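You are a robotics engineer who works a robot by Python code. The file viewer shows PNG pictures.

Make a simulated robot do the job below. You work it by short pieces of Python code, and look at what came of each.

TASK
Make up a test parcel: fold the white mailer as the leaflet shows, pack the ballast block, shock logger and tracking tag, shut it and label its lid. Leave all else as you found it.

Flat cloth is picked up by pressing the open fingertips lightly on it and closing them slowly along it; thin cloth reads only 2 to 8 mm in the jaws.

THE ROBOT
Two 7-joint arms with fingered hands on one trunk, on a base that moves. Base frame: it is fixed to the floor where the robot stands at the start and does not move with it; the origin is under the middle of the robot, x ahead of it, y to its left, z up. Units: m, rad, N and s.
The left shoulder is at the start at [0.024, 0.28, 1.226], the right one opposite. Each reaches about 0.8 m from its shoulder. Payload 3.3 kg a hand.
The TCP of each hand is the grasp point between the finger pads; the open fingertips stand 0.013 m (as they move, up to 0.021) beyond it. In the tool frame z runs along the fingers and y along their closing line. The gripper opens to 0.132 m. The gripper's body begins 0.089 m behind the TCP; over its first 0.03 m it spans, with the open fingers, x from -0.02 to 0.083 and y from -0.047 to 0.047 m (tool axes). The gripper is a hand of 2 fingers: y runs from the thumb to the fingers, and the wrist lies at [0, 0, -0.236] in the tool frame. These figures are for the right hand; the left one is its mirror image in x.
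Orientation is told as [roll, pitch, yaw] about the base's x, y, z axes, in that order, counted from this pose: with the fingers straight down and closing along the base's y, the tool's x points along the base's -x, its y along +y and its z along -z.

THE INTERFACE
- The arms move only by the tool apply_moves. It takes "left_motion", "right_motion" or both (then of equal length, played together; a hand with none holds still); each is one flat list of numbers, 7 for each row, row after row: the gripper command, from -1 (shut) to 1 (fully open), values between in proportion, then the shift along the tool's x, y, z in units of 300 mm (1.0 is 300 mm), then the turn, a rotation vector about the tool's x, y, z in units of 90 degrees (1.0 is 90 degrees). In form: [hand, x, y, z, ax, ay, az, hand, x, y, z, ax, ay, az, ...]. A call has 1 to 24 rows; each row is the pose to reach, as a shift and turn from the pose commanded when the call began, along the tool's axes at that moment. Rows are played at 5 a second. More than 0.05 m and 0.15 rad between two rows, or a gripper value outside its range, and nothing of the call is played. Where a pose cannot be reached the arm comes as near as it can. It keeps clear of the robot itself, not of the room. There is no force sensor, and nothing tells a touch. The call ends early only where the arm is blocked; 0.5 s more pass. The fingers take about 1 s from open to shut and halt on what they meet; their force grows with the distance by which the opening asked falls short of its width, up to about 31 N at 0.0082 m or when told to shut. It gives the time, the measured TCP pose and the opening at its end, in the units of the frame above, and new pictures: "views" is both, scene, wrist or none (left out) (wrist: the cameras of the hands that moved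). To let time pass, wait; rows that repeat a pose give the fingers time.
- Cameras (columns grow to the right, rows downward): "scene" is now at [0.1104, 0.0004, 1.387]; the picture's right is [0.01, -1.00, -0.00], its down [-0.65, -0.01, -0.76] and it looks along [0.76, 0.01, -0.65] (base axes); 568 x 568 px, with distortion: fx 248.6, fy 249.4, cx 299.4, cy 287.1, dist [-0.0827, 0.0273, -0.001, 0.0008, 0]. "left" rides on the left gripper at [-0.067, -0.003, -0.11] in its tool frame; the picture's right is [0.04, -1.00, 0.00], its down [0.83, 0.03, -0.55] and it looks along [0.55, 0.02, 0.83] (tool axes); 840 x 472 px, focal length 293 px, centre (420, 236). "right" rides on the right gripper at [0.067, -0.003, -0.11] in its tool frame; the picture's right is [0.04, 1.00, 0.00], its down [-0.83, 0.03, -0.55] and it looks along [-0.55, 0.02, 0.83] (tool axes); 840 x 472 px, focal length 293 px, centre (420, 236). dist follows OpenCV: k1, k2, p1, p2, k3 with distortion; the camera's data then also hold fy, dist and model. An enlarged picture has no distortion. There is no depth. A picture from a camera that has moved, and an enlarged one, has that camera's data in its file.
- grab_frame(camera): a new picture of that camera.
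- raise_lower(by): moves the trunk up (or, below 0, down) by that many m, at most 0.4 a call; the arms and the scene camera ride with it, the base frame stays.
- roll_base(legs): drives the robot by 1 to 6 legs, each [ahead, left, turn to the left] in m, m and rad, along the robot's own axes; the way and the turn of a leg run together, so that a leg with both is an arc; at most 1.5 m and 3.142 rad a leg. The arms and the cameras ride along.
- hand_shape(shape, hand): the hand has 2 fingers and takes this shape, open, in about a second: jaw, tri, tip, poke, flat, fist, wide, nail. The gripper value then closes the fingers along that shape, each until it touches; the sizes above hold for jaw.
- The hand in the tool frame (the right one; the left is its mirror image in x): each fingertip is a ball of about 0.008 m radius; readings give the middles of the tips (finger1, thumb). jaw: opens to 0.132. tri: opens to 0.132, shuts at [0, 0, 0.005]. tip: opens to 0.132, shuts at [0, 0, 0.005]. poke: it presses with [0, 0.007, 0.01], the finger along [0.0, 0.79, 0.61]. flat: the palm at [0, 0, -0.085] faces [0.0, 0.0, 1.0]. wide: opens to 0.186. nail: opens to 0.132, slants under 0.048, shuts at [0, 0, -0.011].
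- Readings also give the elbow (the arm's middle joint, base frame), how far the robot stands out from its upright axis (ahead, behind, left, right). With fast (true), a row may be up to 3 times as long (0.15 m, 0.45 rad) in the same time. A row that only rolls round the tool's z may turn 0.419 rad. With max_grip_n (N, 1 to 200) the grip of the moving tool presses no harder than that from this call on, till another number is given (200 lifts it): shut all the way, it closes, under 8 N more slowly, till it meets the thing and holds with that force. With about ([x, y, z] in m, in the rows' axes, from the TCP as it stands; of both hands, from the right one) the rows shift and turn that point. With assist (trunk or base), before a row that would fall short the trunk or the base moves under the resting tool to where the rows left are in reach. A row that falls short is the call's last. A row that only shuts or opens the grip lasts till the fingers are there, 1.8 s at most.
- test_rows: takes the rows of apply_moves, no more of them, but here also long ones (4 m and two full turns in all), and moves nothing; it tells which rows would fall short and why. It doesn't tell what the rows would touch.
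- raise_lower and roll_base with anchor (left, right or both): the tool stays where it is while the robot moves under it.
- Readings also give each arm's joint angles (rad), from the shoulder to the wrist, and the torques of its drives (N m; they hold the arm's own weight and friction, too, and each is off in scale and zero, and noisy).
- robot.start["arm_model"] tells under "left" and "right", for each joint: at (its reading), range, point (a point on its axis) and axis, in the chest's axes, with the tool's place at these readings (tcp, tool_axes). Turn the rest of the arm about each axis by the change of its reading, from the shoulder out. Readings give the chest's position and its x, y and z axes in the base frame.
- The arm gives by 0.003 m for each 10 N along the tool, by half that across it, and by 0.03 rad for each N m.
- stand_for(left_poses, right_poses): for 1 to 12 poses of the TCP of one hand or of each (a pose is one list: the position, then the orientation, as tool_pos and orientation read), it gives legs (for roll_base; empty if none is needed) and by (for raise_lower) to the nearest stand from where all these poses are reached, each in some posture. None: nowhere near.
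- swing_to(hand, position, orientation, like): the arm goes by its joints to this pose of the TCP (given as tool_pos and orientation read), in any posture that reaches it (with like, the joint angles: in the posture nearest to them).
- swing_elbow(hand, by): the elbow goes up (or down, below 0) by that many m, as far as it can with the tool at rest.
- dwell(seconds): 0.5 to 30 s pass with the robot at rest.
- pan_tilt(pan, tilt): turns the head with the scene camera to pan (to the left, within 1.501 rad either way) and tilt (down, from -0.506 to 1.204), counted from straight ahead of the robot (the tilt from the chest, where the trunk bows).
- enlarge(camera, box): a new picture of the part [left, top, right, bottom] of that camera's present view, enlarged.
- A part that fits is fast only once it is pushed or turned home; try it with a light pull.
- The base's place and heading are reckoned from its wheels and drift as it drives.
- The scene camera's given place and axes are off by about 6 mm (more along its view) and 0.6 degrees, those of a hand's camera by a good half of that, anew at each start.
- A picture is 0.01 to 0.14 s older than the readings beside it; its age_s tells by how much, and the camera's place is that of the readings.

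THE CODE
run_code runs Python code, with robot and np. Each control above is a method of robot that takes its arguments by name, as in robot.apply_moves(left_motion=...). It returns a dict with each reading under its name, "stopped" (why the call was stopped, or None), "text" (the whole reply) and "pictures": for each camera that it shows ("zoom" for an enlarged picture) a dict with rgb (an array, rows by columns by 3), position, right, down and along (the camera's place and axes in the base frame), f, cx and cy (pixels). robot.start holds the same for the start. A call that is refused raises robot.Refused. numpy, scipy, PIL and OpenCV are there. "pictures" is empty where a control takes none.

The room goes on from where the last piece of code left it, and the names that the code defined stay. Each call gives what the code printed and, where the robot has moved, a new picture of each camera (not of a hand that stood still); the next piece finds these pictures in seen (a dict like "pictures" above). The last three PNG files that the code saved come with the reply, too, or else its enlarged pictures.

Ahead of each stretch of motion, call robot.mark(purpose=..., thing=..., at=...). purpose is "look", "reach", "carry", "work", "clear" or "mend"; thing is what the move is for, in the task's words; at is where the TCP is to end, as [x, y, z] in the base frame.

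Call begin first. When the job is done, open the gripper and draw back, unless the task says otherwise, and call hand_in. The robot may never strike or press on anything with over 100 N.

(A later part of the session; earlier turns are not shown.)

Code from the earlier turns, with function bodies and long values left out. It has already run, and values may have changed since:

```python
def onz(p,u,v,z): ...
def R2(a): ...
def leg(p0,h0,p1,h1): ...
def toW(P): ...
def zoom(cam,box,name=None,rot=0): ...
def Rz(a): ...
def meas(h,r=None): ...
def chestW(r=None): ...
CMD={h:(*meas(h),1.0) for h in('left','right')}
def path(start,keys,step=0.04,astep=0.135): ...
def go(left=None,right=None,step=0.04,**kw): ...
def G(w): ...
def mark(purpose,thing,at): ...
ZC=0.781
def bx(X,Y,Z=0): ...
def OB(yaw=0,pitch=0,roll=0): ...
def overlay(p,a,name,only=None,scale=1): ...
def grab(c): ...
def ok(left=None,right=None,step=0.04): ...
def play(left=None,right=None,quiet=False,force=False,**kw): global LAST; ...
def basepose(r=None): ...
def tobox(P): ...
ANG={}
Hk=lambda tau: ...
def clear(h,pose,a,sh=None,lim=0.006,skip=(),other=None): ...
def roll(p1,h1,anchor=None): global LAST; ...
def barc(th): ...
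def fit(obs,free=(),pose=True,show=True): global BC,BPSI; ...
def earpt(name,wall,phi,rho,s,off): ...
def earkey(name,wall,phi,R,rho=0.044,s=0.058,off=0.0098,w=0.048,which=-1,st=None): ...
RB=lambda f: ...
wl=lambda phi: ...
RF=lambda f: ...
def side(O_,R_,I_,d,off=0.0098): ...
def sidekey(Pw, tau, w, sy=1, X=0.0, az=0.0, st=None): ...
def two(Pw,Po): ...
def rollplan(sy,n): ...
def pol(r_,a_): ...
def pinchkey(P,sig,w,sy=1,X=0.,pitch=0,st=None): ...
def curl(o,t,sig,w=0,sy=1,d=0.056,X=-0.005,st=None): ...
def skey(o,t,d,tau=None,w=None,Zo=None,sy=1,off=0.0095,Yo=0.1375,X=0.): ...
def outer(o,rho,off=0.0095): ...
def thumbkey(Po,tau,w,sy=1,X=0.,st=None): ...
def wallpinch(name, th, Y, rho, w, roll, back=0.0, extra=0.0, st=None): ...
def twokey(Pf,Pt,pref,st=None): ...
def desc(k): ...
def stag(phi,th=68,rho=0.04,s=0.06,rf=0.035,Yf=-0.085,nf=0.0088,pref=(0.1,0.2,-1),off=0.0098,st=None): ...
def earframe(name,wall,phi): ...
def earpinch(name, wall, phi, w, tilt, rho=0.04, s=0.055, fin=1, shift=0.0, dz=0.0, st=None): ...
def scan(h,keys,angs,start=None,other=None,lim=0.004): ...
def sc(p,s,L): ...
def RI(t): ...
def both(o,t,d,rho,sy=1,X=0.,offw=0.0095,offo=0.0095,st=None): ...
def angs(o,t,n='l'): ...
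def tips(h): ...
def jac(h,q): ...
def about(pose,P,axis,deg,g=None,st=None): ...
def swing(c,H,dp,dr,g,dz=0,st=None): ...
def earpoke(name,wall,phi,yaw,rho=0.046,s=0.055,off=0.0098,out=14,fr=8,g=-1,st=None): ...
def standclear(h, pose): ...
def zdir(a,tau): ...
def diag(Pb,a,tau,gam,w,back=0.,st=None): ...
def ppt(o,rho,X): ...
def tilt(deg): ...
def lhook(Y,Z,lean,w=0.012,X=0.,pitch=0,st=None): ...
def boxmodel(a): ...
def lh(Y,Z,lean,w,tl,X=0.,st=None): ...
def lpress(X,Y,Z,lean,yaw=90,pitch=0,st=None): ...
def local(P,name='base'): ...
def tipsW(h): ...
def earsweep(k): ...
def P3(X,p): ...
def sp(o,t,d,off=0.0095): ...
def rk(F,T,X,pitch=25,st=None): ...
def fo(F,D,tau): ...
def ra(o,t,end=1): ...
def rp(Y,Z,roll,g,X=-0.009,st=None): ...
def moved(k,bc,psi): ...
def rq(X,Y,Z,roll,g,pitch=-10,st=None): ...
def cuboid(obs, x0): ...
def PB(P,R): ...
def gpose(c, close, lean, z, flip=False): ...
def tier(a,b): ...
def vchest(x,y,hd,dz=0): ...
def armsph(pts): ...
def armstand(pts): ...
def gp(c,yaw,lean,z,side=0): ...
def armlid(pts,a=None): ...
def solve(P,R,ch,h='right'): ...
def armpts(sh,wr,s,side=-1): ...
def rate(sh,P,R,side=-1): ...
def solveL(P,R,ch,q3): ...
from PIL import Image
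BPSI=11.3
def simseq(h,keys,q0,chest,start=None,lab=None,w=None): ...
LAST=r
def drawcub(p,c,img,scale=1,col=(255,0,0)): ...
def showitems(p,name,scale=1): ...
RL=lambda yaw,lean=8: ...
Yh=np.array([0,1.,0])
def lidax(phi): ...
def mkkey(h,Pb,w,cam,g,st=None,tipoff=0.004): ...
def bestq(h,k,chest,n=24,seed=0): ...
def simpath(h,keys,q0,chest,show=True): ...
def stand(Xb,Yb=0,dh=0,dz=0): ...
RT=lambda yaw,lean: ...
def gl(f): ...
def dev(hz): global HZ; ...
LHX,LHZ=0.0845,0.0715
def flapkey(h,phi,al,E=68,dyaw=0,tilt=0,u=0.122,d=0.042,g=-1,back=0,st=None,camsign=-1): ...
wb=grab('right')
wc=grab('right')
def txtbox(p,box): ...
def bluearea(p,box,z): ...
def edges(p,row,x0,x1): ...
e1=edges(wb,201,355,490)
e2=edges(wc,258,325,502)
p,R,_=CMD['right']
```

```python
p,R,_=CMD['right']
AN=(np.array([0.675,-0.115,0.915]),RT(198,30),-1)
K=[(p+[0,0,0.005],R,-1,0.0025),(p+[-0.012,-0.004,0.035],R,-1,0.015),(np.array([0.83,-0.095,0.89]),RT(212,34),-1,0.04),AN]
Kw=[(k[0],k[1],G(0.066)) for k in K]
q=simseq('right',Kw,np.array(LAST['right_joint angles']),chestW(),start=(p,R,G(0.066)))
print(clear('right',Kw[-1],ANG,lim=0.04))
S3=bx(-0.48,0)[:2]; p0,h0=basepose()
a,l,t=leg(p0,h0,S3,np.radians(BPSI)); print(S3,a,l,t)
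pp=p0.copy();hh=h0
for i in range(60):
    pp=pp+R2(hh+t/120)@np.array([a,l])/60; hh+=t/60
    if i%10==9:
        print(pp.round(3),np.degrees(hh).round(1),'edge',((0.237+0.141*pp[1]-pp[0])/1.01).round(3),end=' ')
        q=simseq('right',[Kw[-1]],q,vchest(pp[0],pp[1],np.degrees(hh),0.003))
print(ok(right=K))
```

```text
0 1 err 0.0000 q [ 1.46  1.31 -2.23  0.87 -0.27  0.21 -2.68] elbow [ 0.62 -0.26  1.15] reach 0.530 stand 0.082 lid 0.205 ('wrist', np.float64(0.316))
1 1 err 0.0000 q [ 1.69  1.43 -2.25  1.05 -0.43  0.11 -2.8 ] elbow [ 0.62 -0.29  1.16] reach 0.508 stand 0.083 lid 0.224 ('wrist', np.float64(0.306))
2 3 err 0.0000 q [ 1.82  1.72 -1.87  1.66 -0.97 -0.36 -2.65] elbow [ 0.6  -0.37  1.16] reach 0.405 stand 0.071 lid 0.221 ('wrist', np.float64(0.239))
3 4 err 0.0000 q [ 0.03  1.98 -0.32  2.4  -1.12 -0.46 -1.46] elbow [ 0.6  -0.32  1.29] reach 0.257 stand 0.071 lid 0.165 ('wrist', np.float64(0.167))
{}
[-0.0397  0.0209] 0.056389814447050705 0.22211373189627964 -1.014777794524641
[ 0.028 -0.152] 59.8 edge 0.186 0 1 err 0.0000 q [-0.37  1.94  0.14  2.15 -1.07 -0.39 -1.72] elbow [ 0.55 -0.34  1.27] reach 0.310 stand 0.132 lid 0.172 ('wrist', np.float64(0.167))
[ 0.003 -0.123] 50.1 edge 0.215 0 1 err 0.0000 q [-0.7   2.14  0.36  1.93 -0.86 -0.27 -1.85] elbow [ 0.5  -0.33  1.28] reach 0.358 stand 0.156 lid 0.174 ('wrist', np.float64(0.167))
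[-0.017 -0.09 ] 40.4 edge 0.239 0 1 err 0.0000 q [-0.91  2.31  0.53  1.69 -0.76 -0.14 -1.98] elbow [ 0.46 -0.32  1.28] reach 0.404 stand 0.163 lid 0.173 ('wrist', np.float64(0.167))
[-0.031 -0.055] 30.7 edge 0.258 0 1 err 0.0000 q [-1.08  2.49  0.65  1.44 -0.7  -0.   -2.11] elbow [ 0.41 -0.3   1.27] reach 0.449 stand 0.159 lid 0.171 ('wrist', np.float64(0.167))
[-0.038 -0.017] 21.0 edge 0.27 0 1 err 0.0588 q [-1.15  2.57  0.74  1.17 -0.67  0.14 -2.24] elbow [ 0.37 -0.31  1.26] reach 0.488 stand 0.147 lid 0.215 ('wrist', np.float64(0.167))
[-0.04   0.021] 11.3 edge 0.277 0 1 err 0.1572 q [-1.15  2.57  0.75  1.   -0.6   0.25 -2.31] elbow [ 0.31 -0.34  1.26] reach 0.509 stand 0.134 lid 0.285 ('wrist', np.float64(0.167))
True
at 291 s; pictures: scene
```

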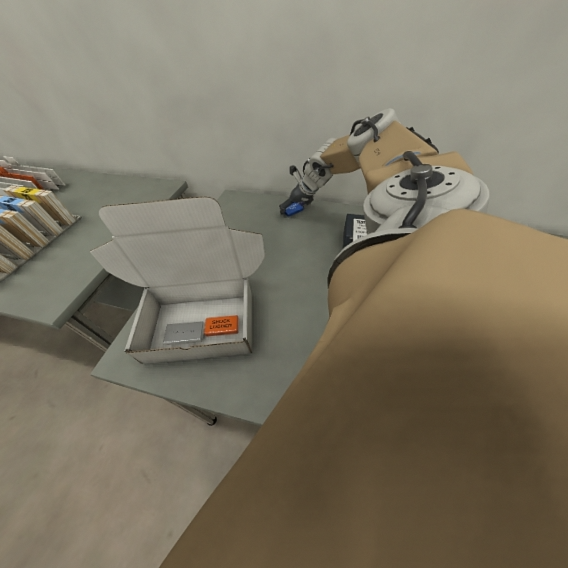

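```python
p,R,_=CMD['right']
for (ax,ay,az,yw,ln) in((0.565,-0.165,0.865,195,0),(0.57,-0.17,0.85,195,4)):
    AN=(np.array([ax,ay,az]),RT(yw,ln),-1)
    K=[(p+[0,0,0.005],R,-1,0.0025),(p+[-0.012,-0.004,0.03],R,-1,0.015),(np.array([0.80,-0.105,0.855]),RT(212,26),-1,0.04),(np.array([0.67,-0.14,0.86]),RT(202,11),-1,0.04),AN]
    Kw=[(k[0],k[1],G(0.066)) for k in K]
    q=simseq('right',Kw,np.array(LAST['right_joint angles']),chestW(),start=(p,R,G(0.066)))
    print(clear('right',Kw[-1],ANG,lim=0.05))
    pp=p0.copy();hh=h0
    for i in range(60):
        pp=pp+R2(hh+t/120)@np.array([a,l])/60; hh+=t/60
        if i%12==11: q=simseq('right',[Kw[-1]],q,vchest(pp[0],pp[1],np.degrees(hh),0.003))
    print(ok(right=K))
```

```text
0 1 err 0.0000 q [ 1.46  1.31 -2.23  0.87 -0.27  0.21 -2.68] elbow [ 0.62 -0.26  1.15] reach 0.530 stand 0.082 lid 0.205 ('wrist', np.float64(0.316))
1 1 err 0.0000 q [ 1.66  1.42 -2.25  1.04 -0.41  0.11 -2.78] elbow [ 0.62 -0.29  1.16] reach 0.510 stand 0.083 lid 0.222 ('wrist', np.float64(0.306))
2 4 err 0.0000 q [ 1.86  1.68 -1.98  1.65 -1.04 -0.3  -2.58] elbow [ 0.61 -0.36  1.16] reach 0.405 stand 0.072 lid 0.204 ('wrist', np.float64(0.238))
3 4 err 0.0000 q [ 0.34  1.81 -0.63  2.09 -1.13 -0.13 -1.9 ] elbow [ 0.6  -0.35  1.23] reach 0.322 stand 0.073 lid 0.174 ('wrist', np.float64(0.19))
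4 3 err 0.0000 q [ 0.22  1.9  -0.53  2.39 -1.12 -0.01 -1.49] elbow [ 0.6  -0.34  1.26] reach 0.259 stand 0.114 lid 0.170 ('fp', np.float64(0.136))
{}
0 1 err 0.0000 q [-0.51  1.92  0.21  2.09 -1.12  0.09 -1.72] elbow [ 0.54 -0.35  1.26] reach 0.321 stand 0.129 lid 0.170 ('fp', np.float64(0.136))
0 1 err 0.0000 q [-0.83  2.24  0.38  1.82 -0.9   0.27 -1.85] elbow [ 0.48 -0.32  1.28] reach 0.378 stand 0.159 lid 0.167 ('fp', np.float64(0.136))
0 1 err 0.0000 q [-1.05  2.46  0.55  1.51 -0.89  0.42 -2.03] elbow [ 0.43 -0.3   1.27] reach 0.433 stand 0.155 lid 0.161 ('fp', np.float64(0.136))
0 1 err 0.0517 q [-1.15  2.57  0.6   1.16 -0.88  0.6  -2.2 ] elbow [ 0.38 -0.31  1.25] reach 0.481 stand 0.133 lid 0.204 ('fp', np.float64(0.136))
0 1 err 0.1469 q [-1.15  2.57  0.48  0.99 -0.7   0.76 -2.21] elbow [ 0.31 -0.34  1.25] reach 0.507 stand 0.096 lid 0.291 ('fp', np.float64(0.136))
True
0 1 err 0.0000 q [ 1.46  1.31 -2.23  0.87 -0.27  0.21 -2.68] elbow [ 0.62 -0.26  1.15] reach 0.530 stand 0.082 lid 0.205 ('wrist', np.float64(0.316))
1 1 err 0.0000 q [ 1.66  1.42 -2.25  1.04 -0.41  0.11 -2.78] elbow [ 0.62 -0.29  1.16] reach 0.510 stand 0.083 lid 0.222 ('wrist', np.float64(0.306))
2 4 err 0.0000 q [ 1.86  1.68 -1.98  1.65 -1.04 -0.3  -2.58] elbow [ 0.61 -0.36  1.16] reach 0.405 stand 0.072 lid 0.204 ('wrist', np.float64(0.238))
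3 4 err 0.0000 q [ 0.34  1.81 -0.63  2.09 -1.13 -0.13 -1.9 ] elbow [ 0.6  -0.35  1.23] reach 0.322 stand 0.073 lid 0.174 ('wrist', np.float64(0.19))
4 3 err 0.0000 q [ 0.27  1.86 -0.63  2.42 -1.11 -0.16 -1.48] elbow [ 0.6  -0.34  1.25] reach 0.252 stand 0.111 lid 0.163 ('fp', np.float64(0.131))
{}
0 1 err 0.0011 q [ 1.59  1.47 -1.66  2.11 -1.47 -0.12 -1.77] elbow [ 0.54 -0.37  1.18] reach 0.312 stand 0.075 lid 0.165 ('fp', np.float64(0.131))
0 1 err 0.0000 q [ 2.02  1.14 -2.26  1.83 -1.21  0.02 -1.95] elbow [ 0.49 -0.36  1.22] reach 0.368 stand 0.106 lid 0.165 ('fp', np.float64(0.131))
0 1 err 0.0000 q [ 1.91  0.85 -2.22  1.52 -1.12  0.17 -2.14] elbow [ 0.44 -0.33  1.23] reach 0.423 stand 0.113 lid 0.162 ('fp', np.float64(0.131))
0 1 err 0.0000 q [ 1.81  0.54 -2.22  1.14 -1.09  0.34 -2.37] elbow [ 0.39 -0.29  1.22] reach 0.475 stand 0.126 lid 0.155 ('fp', np.float64(0.131))
0 1 err 0.0000 q [ 1.65  0.11 -2.38  0.46 -1.12  0.7  -2.69] elbow [ 0.33 -0.2   1.17] reach 0.524 stand 0.154 lid 0.133 ('fp', np.float64(0.131))
True
at 291 s; pictures: scene
```

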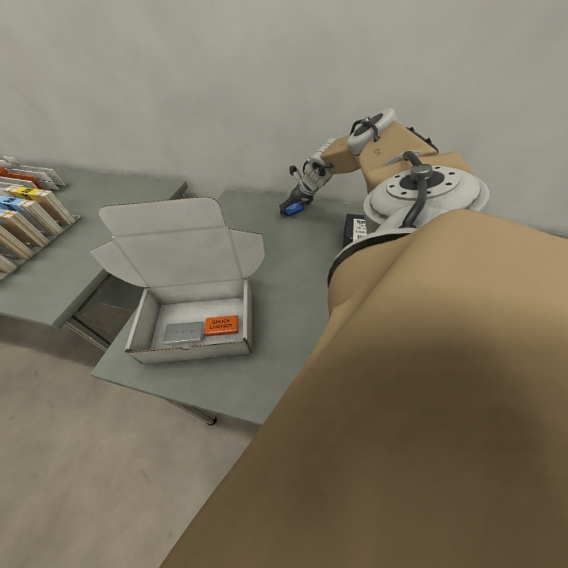

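```python
p,R,_=CMD['right']
AN=(np.array([0.80,-0.105,0.865]),RT(213,36),-1)
K=[(p+[0,0,0.005],R,-1,0.0025),(p+[-0.012,-0.004,0.03],R,-1,0.015),AN]
Kw=[(k[0],k[1],G(0.066)) for k in K]
q=simseq('right',Kw,np.array(LAST['right_joint angles']),chestW(),start=(p,R,G(0.066)))
pp=p0.copy();hh=h0
for i in range(30):
    pp=pp+R2(hh+t/120)@np.array([a,l])/60; hh+=t/60
    if i%10==9: q=simseq('right',[Kw[-1]],q,vchest(pp[0],pp[1],np.degrees(hh),0.003))
Sm=(pp.copy(),hh); print(Sm)
chm=vchest(pp[0],pp[1],np.degrees(hh),0.003)
gw=G(0.066)
KT=[(np.array([0.66,-0.15,0.885]),RT(200,28),gw),(bx(0.06,-0.26,0.11),OB(180,-22,0),gw),(bx(0.02,-0.17,0.115),OB(180,-26,0),gw),(bx(0.015,-0.03,0.10),OB(180,-34,0),gw),(bx(0.035,-0.01,0.05),OB(180,-36,0),gw),(bx(0.044,-0.01,0.016),OB(180,-36,0),G(0.082))]
q=simseq('right',KT,q,chm,start=Kw[-1])
print([c for c in (clear('right',r_,ANG,lim=0.012) for r_ in path(Kw[-1],KT)) if c])
```

```text
0 1 err 0.0000 q [ 1.46  1.31 -2.23  0.87 -0.27  0.21 -2.68] elbow [ 0.62 -0.26  1.15] reach 0.530 stand 0.082 lid 0.205 ('wrist', np.float64(0.316))
1 1 err 0.0000 q [ 1.66  1.42 -2.25  1.04 -0.41  0.11 -2.78] elbow [ 0.62 -0.29  1.16] reach 0.510 stand 0.083 lid 0.222 ('wrist', np.float64(0.306))
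2 4 err 0.0000 q [ 1.52  1.79 -1.78  1.84 -0.76 -0.43 -2.6 ] elbow [ 0.59 -0.39  1.17] reach 0.378 stand 0.073 lid 0.198 ('wrist', np.float64(0.195))
0 1 err 0.0000 q [ 1.58  1.5  -1.83  1.56 -0.73 -0.29 -2.71] elbow [ 0.55 -0.37  1.17] reach 0.429 stand 0.071 lid 0.192 ('wrist', np.float64(0.195))
0 1 err 0.0000 q [ 1.8   1.15 -2.21  1.27 -0.58 -0.07 -2.67] elbow [ 0.52 -0.34  1.19] reach 0.477 stand 0.081 lid 0.180 ('wrist', np.float64(0.195))
0 1 err 0.0000 q [ 1.68  0.81 -2.23  0.88 -0.5   0.18 -2.68] elbow [ 0.48 -0.29  1.18] reach 0.524 stand 0.070 lid 0.164 ('wrist', np.float64(0.195))
(array([-0.0169, -0.0901]), 0.7046111027376807)
0 4 err 0.0000 q [ 1.97  1.11 -2.19  1.73 -0.97 -0.28 -2.22] elbow [ 0.46 -0.38  1.22] reach 0.392 stand 0.081 lid 0.169 ('wrist', np.float64(0.125))
1 4 err 0.0000 q [ 2.1   0.92 -2.27  2.14 -1.2  -0.29 -1.49] elbow [ 0.46 -0.33  1.26] reach 0.309 stand 0.107 lid 0.175 ('fp', np.float64(0.144))
2 3 err 0.0000 q [ 2.09  0.47 -2.28  2.19 -1.18 -0.29 -1.01] elbow [ 0.44 -0.21  1.29] reach 0.299 stand 0.157 lid 0.163 ('fp', np.float64(0.214))
3 4 err 0.0000 q [ 1.98 -0.08 -2.27  1.75 -1.18 -0.2  -0.86] elbow [ 0.37 -0.07  1.27] reach 0.384 stand 0.216 lid 0.170 ('fp', np.float64(0.344))
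4 2 err 0.0000 q [ 1.76 -0.1  -2.26  1.49 -1.2  -0.32 -1.  ] elbow [ 0.37 -0.06  1.21] reach 0.424 stand 0.236 lid 0.159 ('fp', np.float64(0.369))
5 1 err 0.0000 q [ 1.64 -0.08 -2.24  1.37 -1.18 -0.41 -1.1 ] elbow [ 0.37 -0.06  1.17] reach 0.442 stand 0.225 lid 0.137 ('wrist', np.float64(0.37))
[{'base': 'ftip+4i', 'table': 'ftip+7'}]
at 291 s; pictures: none, as the robot has not moved
```

```python
mark('carry','tracking tag',bx(0.044,-0.01,0.017))
r=go(right=K)
print(toW(LAST['right_elbow']))
wd=grab('right')
im=wd['rgb'].astype(int); m=(im[...,2]-im[...,0]>60)&(im[...,1]>50); print(m.sum(),np.argwhere(m).mean(0))
im=wc['rgb'].astype(int); m2=(im[...,2]-im[...,0]>60)&(im[...,1]>50); print(m2.sum(),np.argwhere(m2).mean(0))
if LAST['right_width']>0.055 and abs(m.sum()/m2.sum()-1)<0.15:
    r=roll(Sm[0],Sm[1],anchor='right'); print(toW(LAST['right_elbow']))
    s=grab('scene'); overlay(s,ANG,'ov.png',scale=2)
```

```text
left pos [-0.0583  0.1946  0.955 ] err [ 0.9 -0.4 -2.3] rot [0. 0. 0.] w 0.0 q [ 1.63  1.06 -1.23  2.48 -1.46  0.17  0.38] tau [ 9.   0.5  4.3 -2.4  0.6 -0.  -0.3]
right pos [ 0.7989 -0.1048  0.8628] err [-1.1  0.2 -2.2] rot [-0.1 -0.2 -0.1] w 0.0643 q [ 1.56  1.81 -1.82  1.85 -0.76 -0.44 -2.61] tau [ 1.7  0.2  6.  -0.   0.9 -0.3 -0.4]
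t 293.4  
[ 0.5904 -0.391   1.1736]
13732 [224.4995 410.8434]
14996 [226.0449 413.9476]
base (array([-0.0161, -0.0913]), 0.7210000000000001)
left pos [0.0562 0.2922 0.9559] err [0. 0. 0.] rot [0. 0. 0.] w 0.0 q [ 1.63  1.06 -1.22  2.49 -1.45  0.17  0.39] tau [ 8.3  0.7  4.2 -3.   0.6 -0.2 -0.4]
right pos [ 0.7974 -0.0959  0.8634] err [0. 0. 0.] rot [0. 0. 0.] w 0.0642 q [ 1.52  0.88 -1.75  0.89 -0.72 -0.01 -2.94] tau [12.5  0.1  4.4 -0.9  1.2 -0.2 -0.4]
t 298.0  
[ 0.4825 -0.3065  1.153 ]
at 298 s; pictures: scene, right, left, ov.png
```

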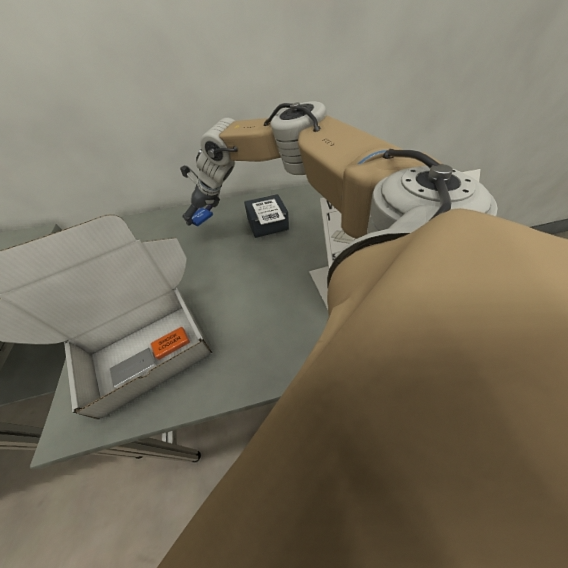

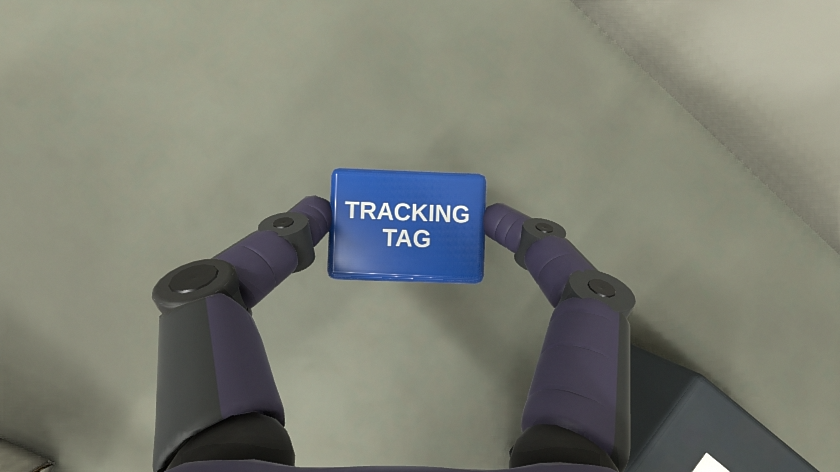

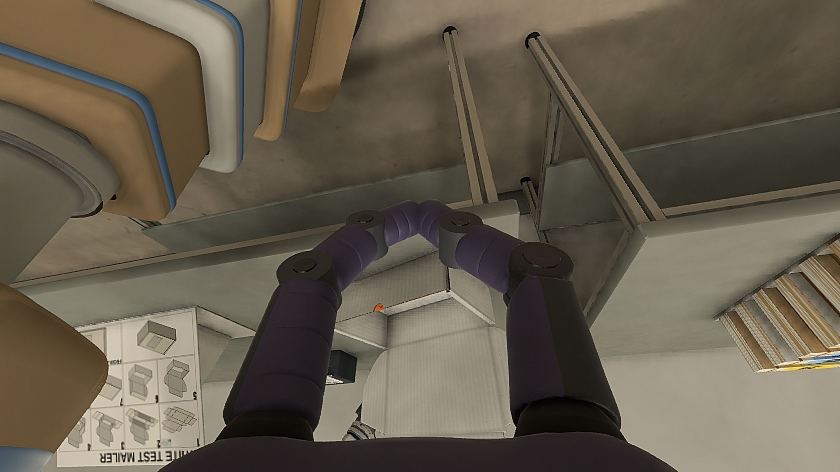

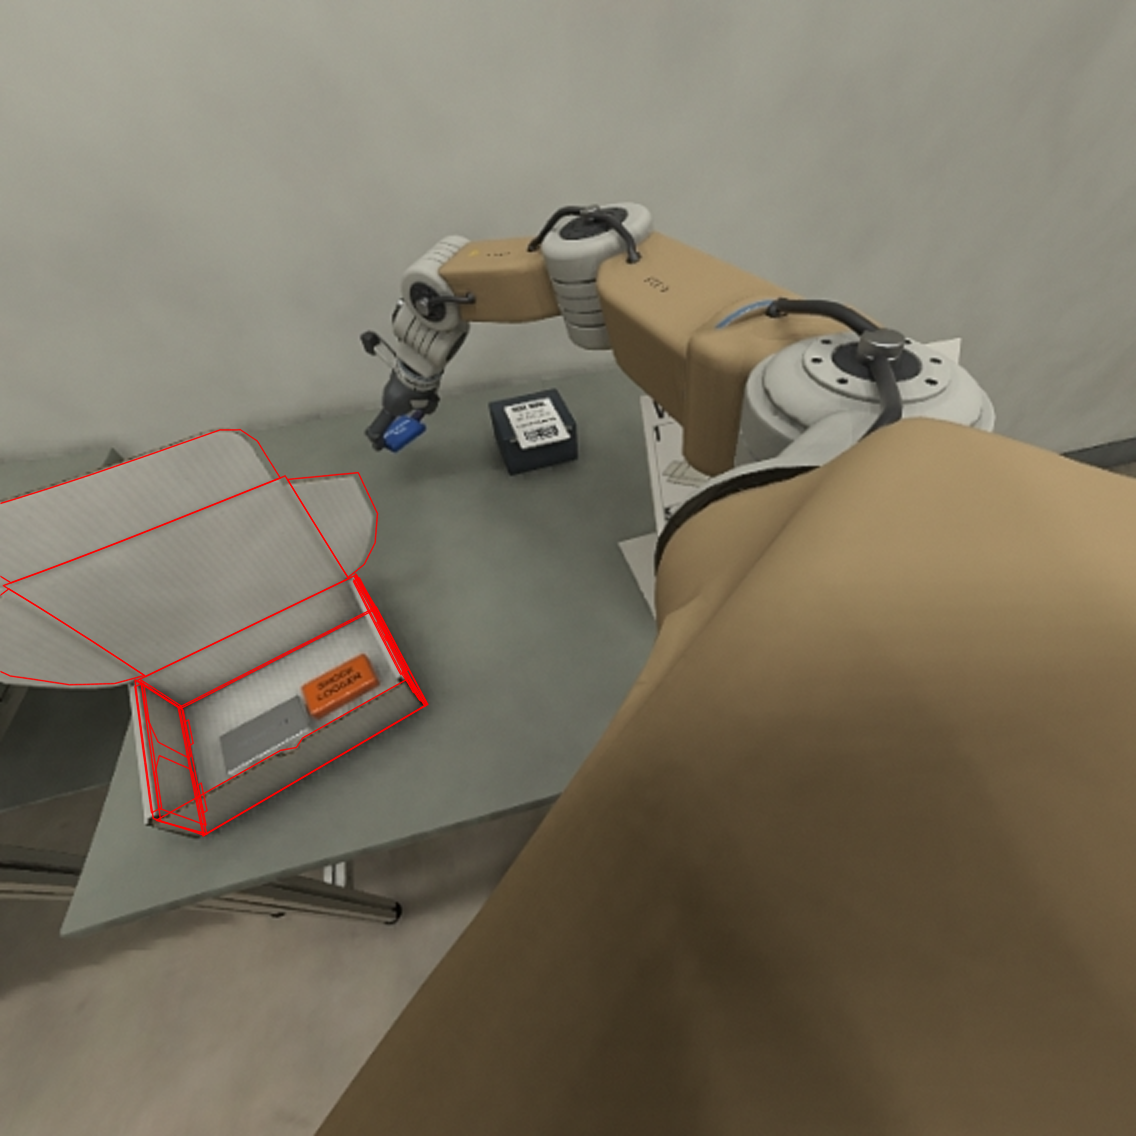

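```python
KT=[(np.array([0.73,-0.125,0.885]),RT(206,33),-1),(np.array([0.65,-0.15,0.895]),RT(199,29),-1),(bx(0.06,-0.26,0.115),OB(180,-24,0),-1),(bx(0.02,-0.17,0.118),OB(180,-27,0),-1),(bx(0.015,-0.035,0.10),OB(179,-34,0),-1),(bx(0.030,-0.012,0.055),OB(179,-36,0),-1,0.025)]
print(ok(right=KT+[(bx(0.044,-0.01,0.016),OB(179,-36,0),-1)]))
r=go(right=KT[:1]); e=toW(LAST['right_elbow']); print(e)
if e[2]>1.15:
    r=go(right=KT[1:]); print(toW(LAST['right_elbow']),tips('right'))
    wd=grab('right'); overlay(wd,ANG,'ov.png',only=['base','Il','Ir','F','B'],scale=2)
```

```text
True
left pos [0.0569 0.2939 0.9551] err [ 0.8  1.7 -0.8] rot [ 0.1 -0.   0.2] w 0.0 q [ 1.63  1.06 -1.23  2.48 -1.45  0.17  0.39] tau [ 9.1  0.6  4.4 -2.5  0.6 -0.  -0.3]
right pos [ 0.7327 -0.1237  0.8843] err [ 2.7  1.3 -0.7] rot [ 0.  -0.3 -0.1] w 0.0642 q [ 1.58  1.1  -1.68  1.42 -0.94 -0.3  -2.63] tau [10.6 -0.6  5.7 -0.2  0.8 -0.2 -0.4]
t 299.0  
[ 0.4706 -0.3674  1.1705]
left pos [0.0554 0.2948 0.9553] err [-0.8  2.6 -0.6] rot [ 0.  -0.1  0.1] w 0.0 q [ 1.64  1.06 -1.23  2.49 -1.46  0.18  0.4 ] tau [ 8.6  0.1  4.3 -2.4  0.6 -0.1 -0.4]
right pos [0.4619 0.1075 0.834 ] err [-0.9 -1.6 -2. ] rot [-0.  -0.1  0.1] w 0.0637 q [ 1.78 -0.1  -2.24  1.56 -1.24 -0.33 -0.92] tau [12.4  0.5  3.4 -1.3 -0.5 -0.5 -0.3]
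t 303.3  
[ 0.3724 -0.0563  1.211 ] [array([ 0.0315, -0.0514,  0.0486]), array([0.0323, 0.0289, 0.0498])]
at 303 s; pictures: scene, right, ov.png
```

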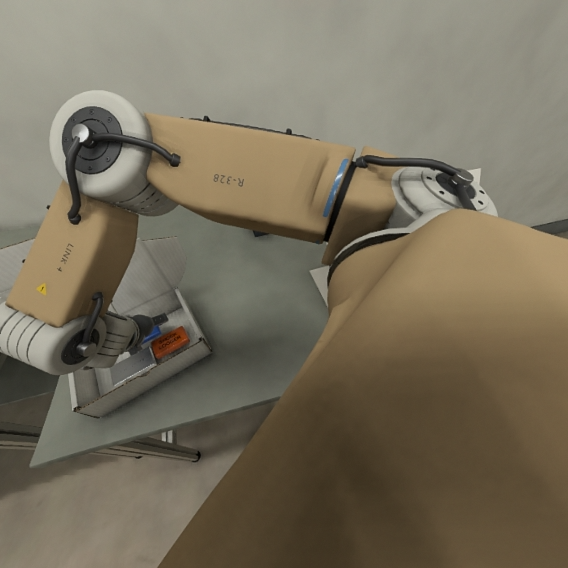

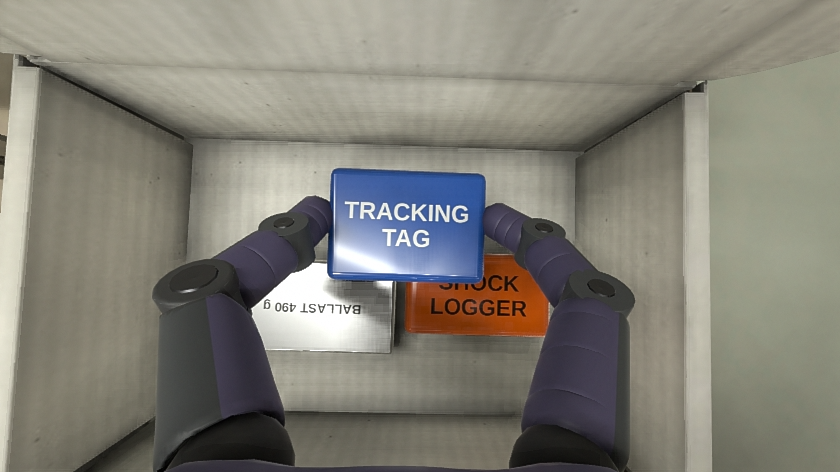

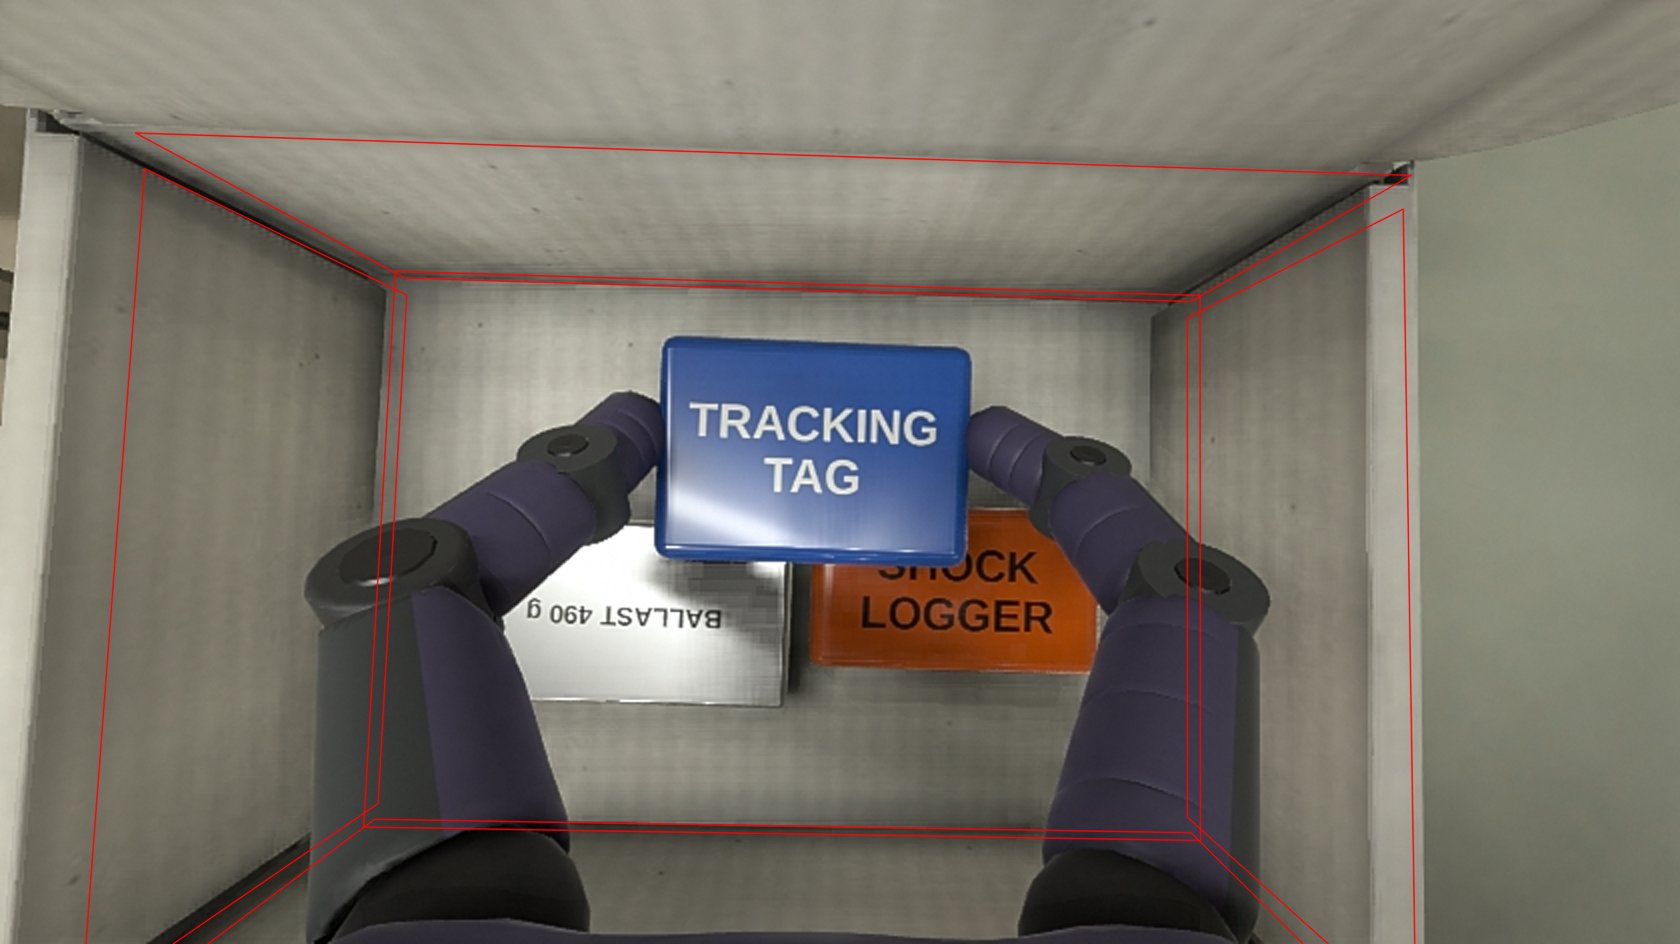

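```python
lb=tobox(onz(wd,1000/2,509/2,ZC+0.018)); bb=tobox(onz(wd,640/2,521/2,ZC+0.016)); wl=tobox(onz(wd,850/2,291/2,ZC+0.002))
zt_=tips('right')[0][2]+0.003
tg=[tobox(onz(wd,u/2,v/2,ZC+zt_)) for u,v in((663,337),(971,348),(966,563),(655,555))]
tc=np.mean(tg,0); print(lb,bb,wl,np.round(tg,4),tc)
Xt=(lb[0]+wl[0])/2; dX=Xt-tc[0]; print(Xt,dX)
pb=tobox(CMD['right'][0]); R=CMD['right'][1]
tgt=np.array([pb[0]+dX,pb[1],0]); 
r=go(right=[(bx(tgt[0],tgt[1],0.029),R,-1,0.016),(bx(tgt[0],tgt[1],0.0185),R,-1,0.0055)])
print(tips('right'))
```

```text
[ 0.0152 -0.0587  0.018 ] [0.0093 0.0423 0.016 ] [ 0.0816 -0.0155  0.002 ] [[ 0.0522  0.0273  0.0516]
 [ 0.0517 -0.0419  0.0516]
 [ 0.0035 -0.0415  0.0516]
 [ 0.0037  0.0273  0.0516]] [ 0.0278 -0.0072  0.0516]
0.04836924296458944 0.020574967936376247
left pos [0.0554 0.2948 0.9553] err [-0.8  2.6 -0.6] rot [ 0.  -0.1  0.1] w 0.0 q [ 1.64  1.06 -1.24  2.48 -1.45  0.17  0.39] tau [ 8.6  0.1  4.3 -2.7  0.6 -0.1 -0.3]
right pos [0.4842 0.1124 0.7992] err [ 1.2 -0.7 -0.3] rot [-0.  -0.1  0.1] w 0.0637 q [ 1.66 -0.06 -2.26  1.4  -1.18 -0.4  -1.07] tau [13.4 -0.1  3.3 -1.4 -0.3 -0.5 -0.3]
t 305.2  
[array([ 0.0544, -0.0509,  0.0138]), array([0.0552, 0.0293, 0.015 ])]
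at 305 s; pictures: scene, right
```

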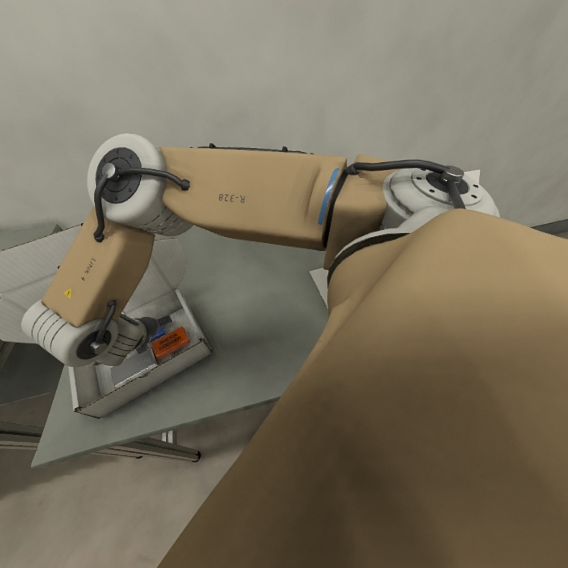

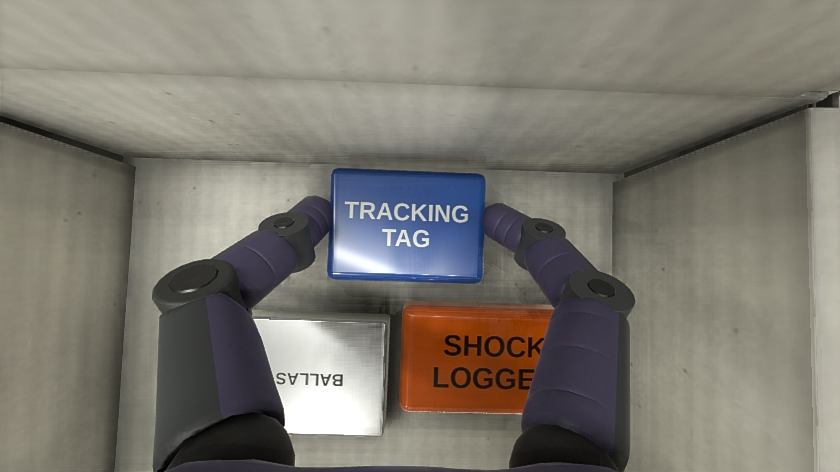

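```python
p,R,_=CMD['right']
mark('clear','tracking tag',bx(0.0,-0.02,0.14))
r=play(right=[(p-[0,0,0.001],R,-1)])
r=go(right=[(p-[0,0,0.001],R,G(0.08))])
print(tips('right'))
def tuckkey(th,thh,Y=-0.03,lam=15,d=0.047,g=-1,phi=0,back=0,up=0,st=None):
    uh,nh=lidax(phi); a=np.radians(th); b=np.radians(thh); l=np.radians(lam)
    P=np.array([LHX,Y,LHZ])+0.1605*uh+(d+up)*(uh*np.cos(a)+nh*np.sin(a))
    w=(uh*np.cos(b)+nh*np.sin(b))*np.cos(l)-Yh*np.sin(l)
    return mkkey('right',P+back*w,w,-Yh,g,st)
p,R,g0=CMD['right']
KU=[(p+Rz(BPSI)@np.array([-0.012,0,0.035]),R,g0,0.03),(bx(0.0,-0.025,0.15),OB(165,-30,4),G(0.07),0.045),(bx(0.015,-0.03,0.26),OB(125,-26,10),G(0.055),0.045),tuckkey(0,24,up=0.07,g=G(0.045),st=0.04)]
KU[-1]=(KU[-1][0]+Rz(BPSI)@np.array([-0.025,0,0]),)+KU[-1][1:]
q=simseq('right',KU,np.array(LAST['right_joint angles']),chestW(),start=CMD['right'])
print([c for c in (clear('right',r_,ANG,lim=0.012) for r_ in path(CMD['right'],KU)) if c], ok(right=KU))
ch3=stand(-0.48,0,0,0.003)
KK=[KU[-1],tuckkey(0,24),tuckkey(30,42),tuckkey(60,60),tuckkey(105,88),tuckkey(105,88,back=0.06,g=G(0.03)),flapkey('right',0,0,tilt=-15,dyaw=10,back=0.05),flapkey('right',0,0,tilt=-15,dyaw=10),flapkey('right',0,45,tilt=-5,dyaw=5),flapkey('right',5,96,tilt=5),flapkey('right',30,96,tilt=12),flapkey('right',55,96,tilt=15)]
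simpath('right',KK,q,ch3);
```

```text
left pos [0.0553 0.2949 0.9553] err [-0.9  2.7 -0.6] rot [ 0.  -0.1  0.1] w 0.0 q [ 1.64  1.06 -1.24  2.48 -1.45  0.17  0.39] tau [ 8.4 -0.   4.2 -2.6  0.6 -0.1 -0.3]
right pos [0.4852 0.1134 0.7975] err [ 2.3  0.2 -1. ] rot [-0.1 -0.1  0.1] w 0.0637 q [ 1.65 -0.07 -2.26  1.39 -1.18 -0.4  -1.08] tau [12.9 -0.8  3.3 -1.2 -0.4 -0.4 -0.3]
t 305.8  
left pos [0.0553 0.2947 0.9553] err [-0.9  2.5 -0.6] rot [ 0.  -0.1  0.1] w 0.0 q [ 1.64  1.06 -1.24  2.48 -1.45  0.17  0.39] tau [ 8.4  0.5  4.1 -2.5  0.6 -0.1 -0.3]
right pos [0.4852 0.1133 0.7975] err [ 2.2  0.1 -1. ] rot [-0.1 -0.1  0.1] w 0.0832 q [ 1.65 -0.07 -2.26  1.39 -1.18 -0.4  -1.07] tau [12.5 -0.2  3.4 -1.1 -0.2 -0.5 -0.3]
t 307.1  
[array([ 0.0551, -0.0618,  0.0119]), array([0.0566, 0.0375, 0.0135])]
0 2 err 0.0000 q [ 1.76 -0.09 -2.27  1.48 -1.2  -0.32 -0.98] elbow [ 0.37 -0.06  1.21] reach 0.425 stand 0.227 lid 0.146 ('fp', np.float64(0.367))
1 3 err 0.0000 q [ 2.14  0.   -2.22  1.86 -1.12 -0.07 -0.57] elbow [ 0.37 -0.1   1.32] reach 0.366 stand 0.240 lid 0.175 ('fp', np.float64(0.343))
2 6 err 0.0000 q [ 2.39  0.22 -2.12  1.86 -1.12  0.16 -0.05] elbow [ 0.38 -0.17  1.37] reach 0.365 stand 0.250 lid 0.221 ('cam', np.float64(0.347))
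3 5 err 0.0000 q [ 2.5   0.32 -2.12  1.6  -1.12  0.39  0.16] elbow [ 0.37 -0.21  1.39] reach 0.411 stand 0.251 lid 0.271 ('cam', np.float64(0.357))
[] True
  0 err 0.000 q [ 2.37 -0.02 -2.11  1.14 -0.9   0.62 -0.23] reach 0.483 elb [ 0.23 -0.25  0.2 ] j5 [ 0.36 -0.1   0.21] wr [ 0.42 -0.1   0.18]
  1 err 0.000 q [ 2.21 -0.03 -2.15  1.14 -0.82  0.49 -0.24] reach 0.486 elb [ 0.26 -0.25  0.16] j5 [ 0.4  -0.11  0.15] wr [ 0.45 -0.1   0.11]
  2 err 0.000 q [ 2.26  0.11 -2.09  1.7  -0.79 -0.13 -0.04] reach 0.403 elb [ 0.25 -0.29  0.18] j5 [ 0.33 -0.12  0.12] wr [ 0.37 -0.1   0.06]
  3 err 0.000 q [ 2.23  0.02 -2.16  1.98 -0.86 -0.7   0.2 ] reach 0.347 elb [ 0.26 -0.26  0.17] j5 [ 0.28 -0.1   0.05] wr [ 0.31 -0.1  -0.01]
  4 err 0.000 q [ 1.66  0.03 -2.11  1.91 -1.06 -1.65  0.02] reach 0.358 elb [ 0.31 -0.26  0.01] j5 [ 0.28 -0.09 -0.09] wr [ 0.28 -0.1  -0.16]
  5 err 0.000 q [ 1.64  0.13 -2.15  2.17 -0.6  -1.85 -0.43] reach 0.310 elb [ 0.31 -0.29  0.01] j5 [ 0.25 -0.13 -0.1 ] wr [ 0.22 -0.11 -0.16]
  6 err 0.072 q [ 1.04 -0.3   0.3   1.51 -0.18 -2.01 -2.77] reach 0.447 elb [ 0.27 -0.2  -0.12] j5 [ 0.41 -0.25  0.02] wr [ 0.45 -0.25  0.07]
  7 err 0.031 q [ 0.97 -0.3   0.28  1.42 -0.21 -1.99 -2.74] reach 0.461 elb [ 0.26 -0.2  -0.13] j5 [ 0.42 -0.23 -0.02] wr [ 0.47 -0.24  0.03]
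  8 err 0.036 q [ 0.88 -0.15 -0.21  1.58  0.3  -2.01 -2.22] reach 0.433 elb [ 0.26 -0.23 -0.16] j5 [ 0.39 -0.18 -0.02] wr [ 0.44 -0.19  0.03]
  9 err 0.031 q [ 0.81 -0.11 -0.49  1.75  0.21 -2.01 -1.16] reach 0.403 elb [ 0.24 -0.24 -0.18] j5 [ 0.35 -0.14 -0.04] wr [ 0.39 -0.13  0.02]
  10 err 0.000 q [ 0.48  0.33 -0.78  2.24 -0.03 -1.56 -0.62] reach 0.295 elb [ 0.17 -0.36 -0.24] j5 [ 0.25 -0.21 -0.13] wr [ 0.27 -0.15 -0.09]
  11 err 0.000 q [ 1.41  0.2  -2.26  2.09 -0.97 -1.88  1.69] reach 0.323 elb [ 0.3  -0.32 -0.06] j5 [ 0.24 -0.16 -0.17] wr [ 0.2  -0.17 -0.24]
at 307 s; pictures: scene, right
```

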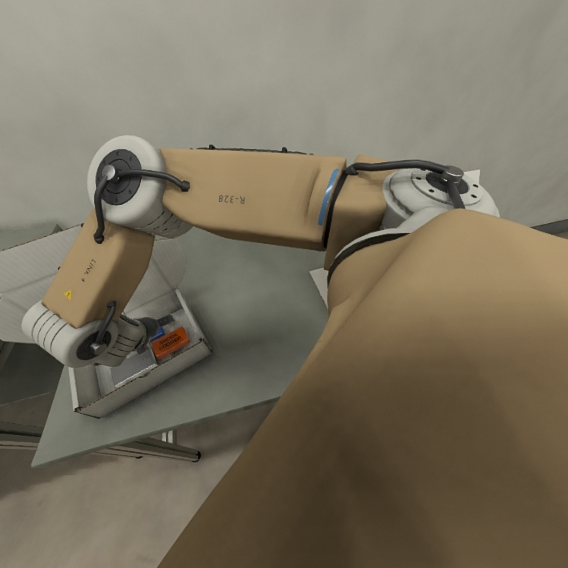

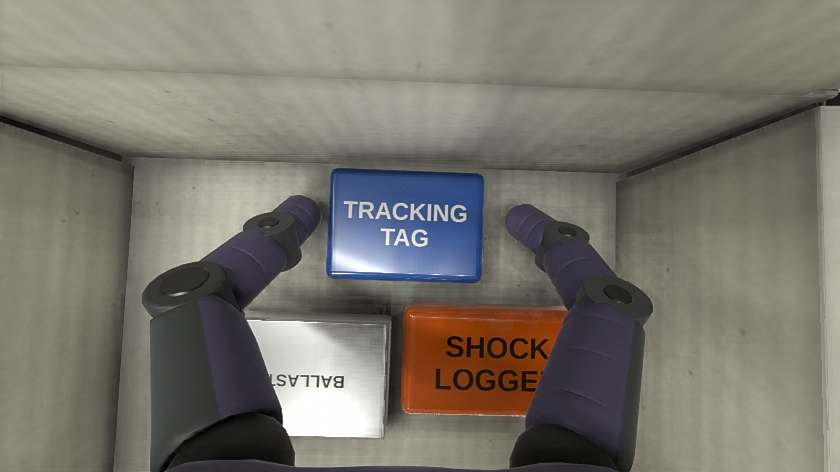

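```python
mark('reach','tuck flap of the mailer',tuckkey(0,24)[0])
r=go(right=KU)
if not r['stopped']:
    r=roll(bx(-0.485,0)[:2],np.radians(BPSI),anchor='right')
    mark('look','mailer',meas('right')[0])
    LAST=robot.pan_tilt(pan=0.0,tilt=0.8)
    s=grab('scene'); overlay(s,ANG,'ov.png',scale=2)
    print(tips('right'),tobox(meas('left')[0]))
```

```text
left pos [0.0556 0.2945 0.9554] err [-0.6  2.3 -0.5] rot [ 0.  -0.1  0.1] w 0.0 q [ 1.64  1.06 -1.24  2.48 -1.45  0.17  0.39] tau [ 8.4 -0.1  4.2 -2.9  0.5 -0.1 -0.4]
right pos [0.4947 0.0948 1.1325] err [ 0.8 -1.1 -1. ] rot [ 0.   0.2 -0. ] w 0.0428 q [ 2.44  0.36 -1.97  1.59 -1.26  0.32  0.12] tau [10.9 -1.1  3.9 -2.7  0.4 -0.5 -0.4]
t 310.8  
base (array([-0.0388,  0.0166]), 0.21300000000000008)
left pos [0.2074 0.3225 0.9553] err [0. 0. 0.] rot [0. 0. 0.] w 0.0 q [ 1.64  1.06 -1.24  2.48 -1.45  0.17  0.39] tau [ 8.   0.3  4.2 -2.8  0.6 -0.1 -0.4]
right pos [0.4949 0.101  1.1313] err [0. 0. 0.] rot [0. 0. 0.] w 0.0444 q [ 2.31 -0.04 -2.01  1.04 -1.05  0.58 -0.36] tau [12.8  1.9  2.9 -3.6  0.5 -0.2 -0.3]
t 315.7  
[array([ 0.0344, -0.0259,  0.334 ]), array([ 0.0905, -0.0243,  0.3585])] [-0.1788  0.2475  0.1742]
at 318 s; pictures: scene, right, left, ov.png
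```

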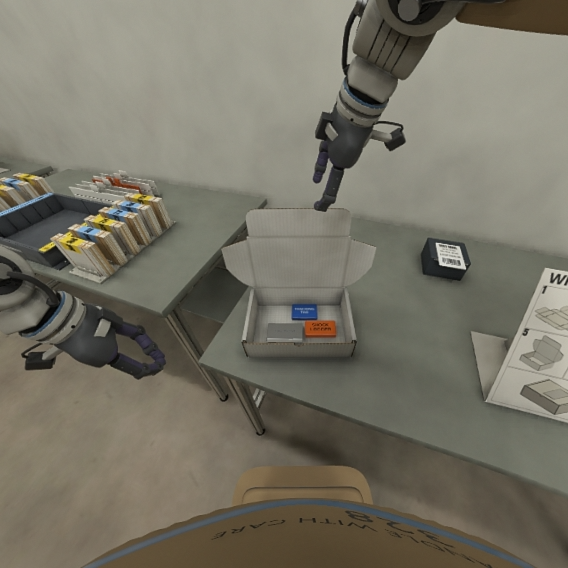

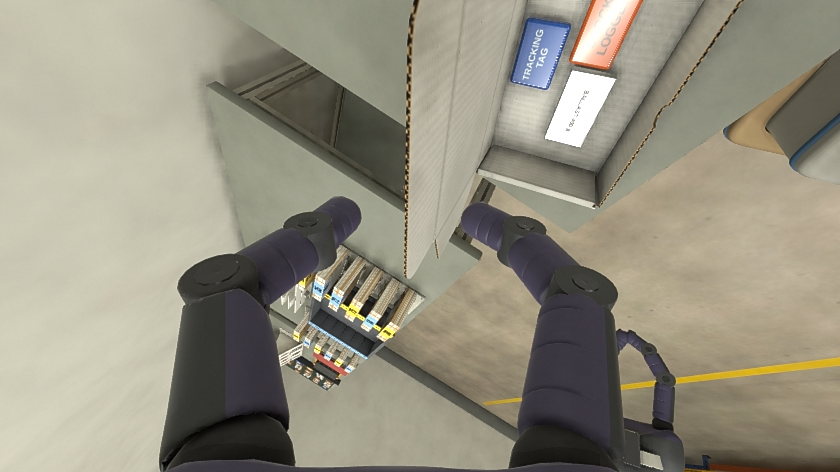

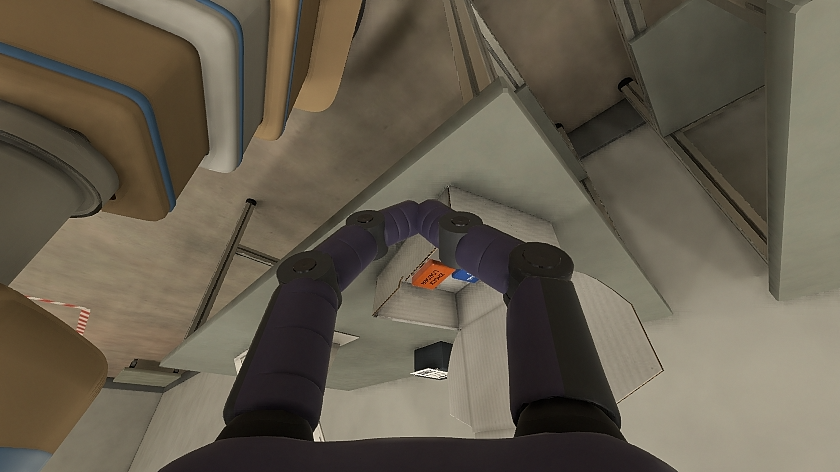

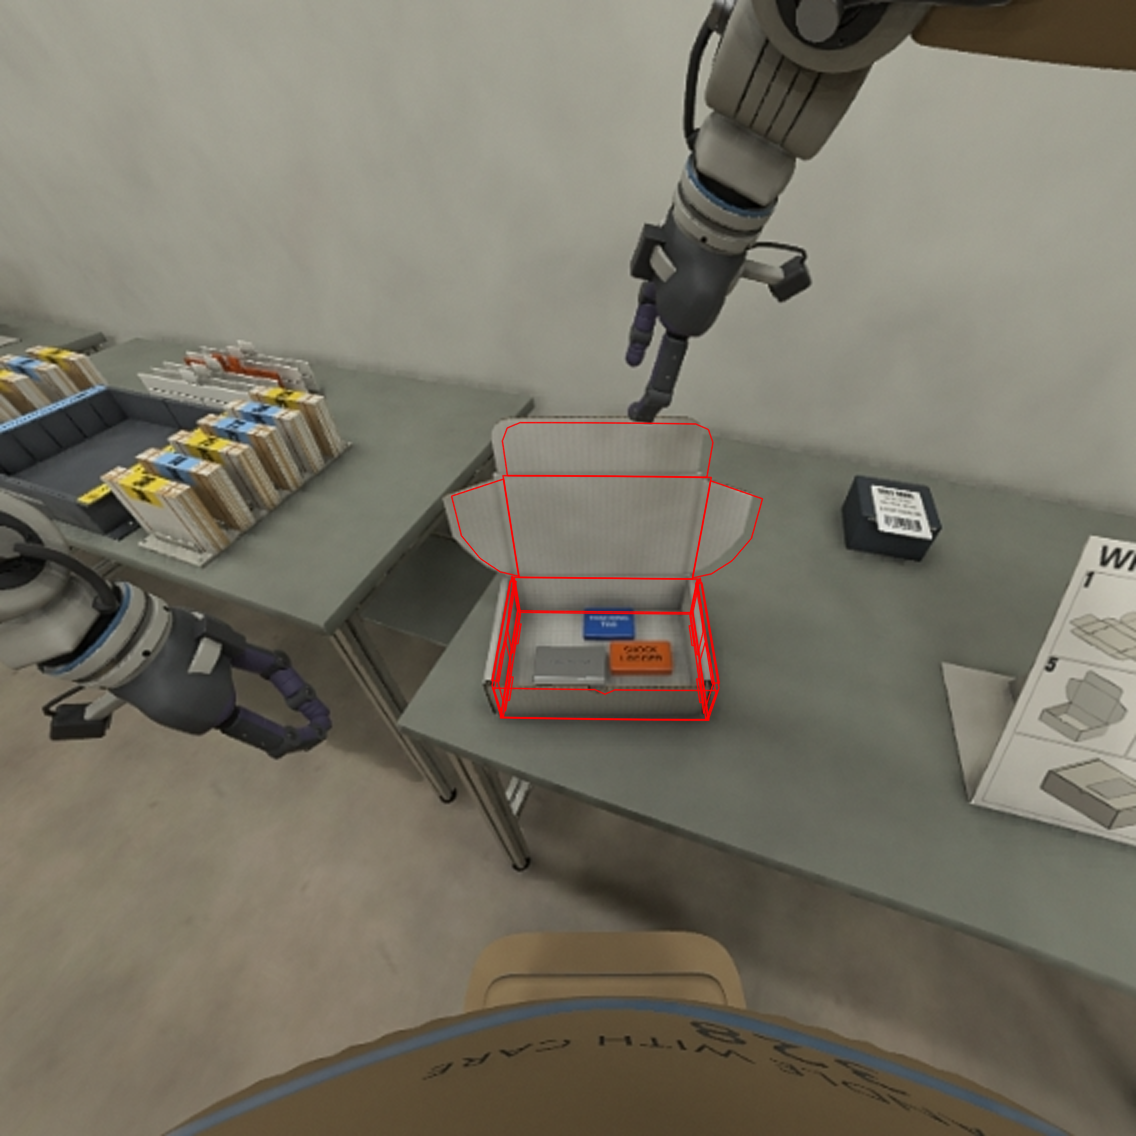

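```python
def big(name,k=2):
    im=Image.open(name); im.resize((im.width*k,im.height*k),Image.BICUBIC).save(name)
zs=zoom('scene',[215,198,387,370],'zs.png'); big('zs.png')
wr=grab('right'); Image.fromarray(wr['rgb']).save('wr.png'); big('wr.png')
wl=grab('left'); Image.fromarray(wl['rgb']).save('wl.png'); big('wl.png')
```

```text
at 318 s; pictures: zs.png, wr.png, wl.png
```

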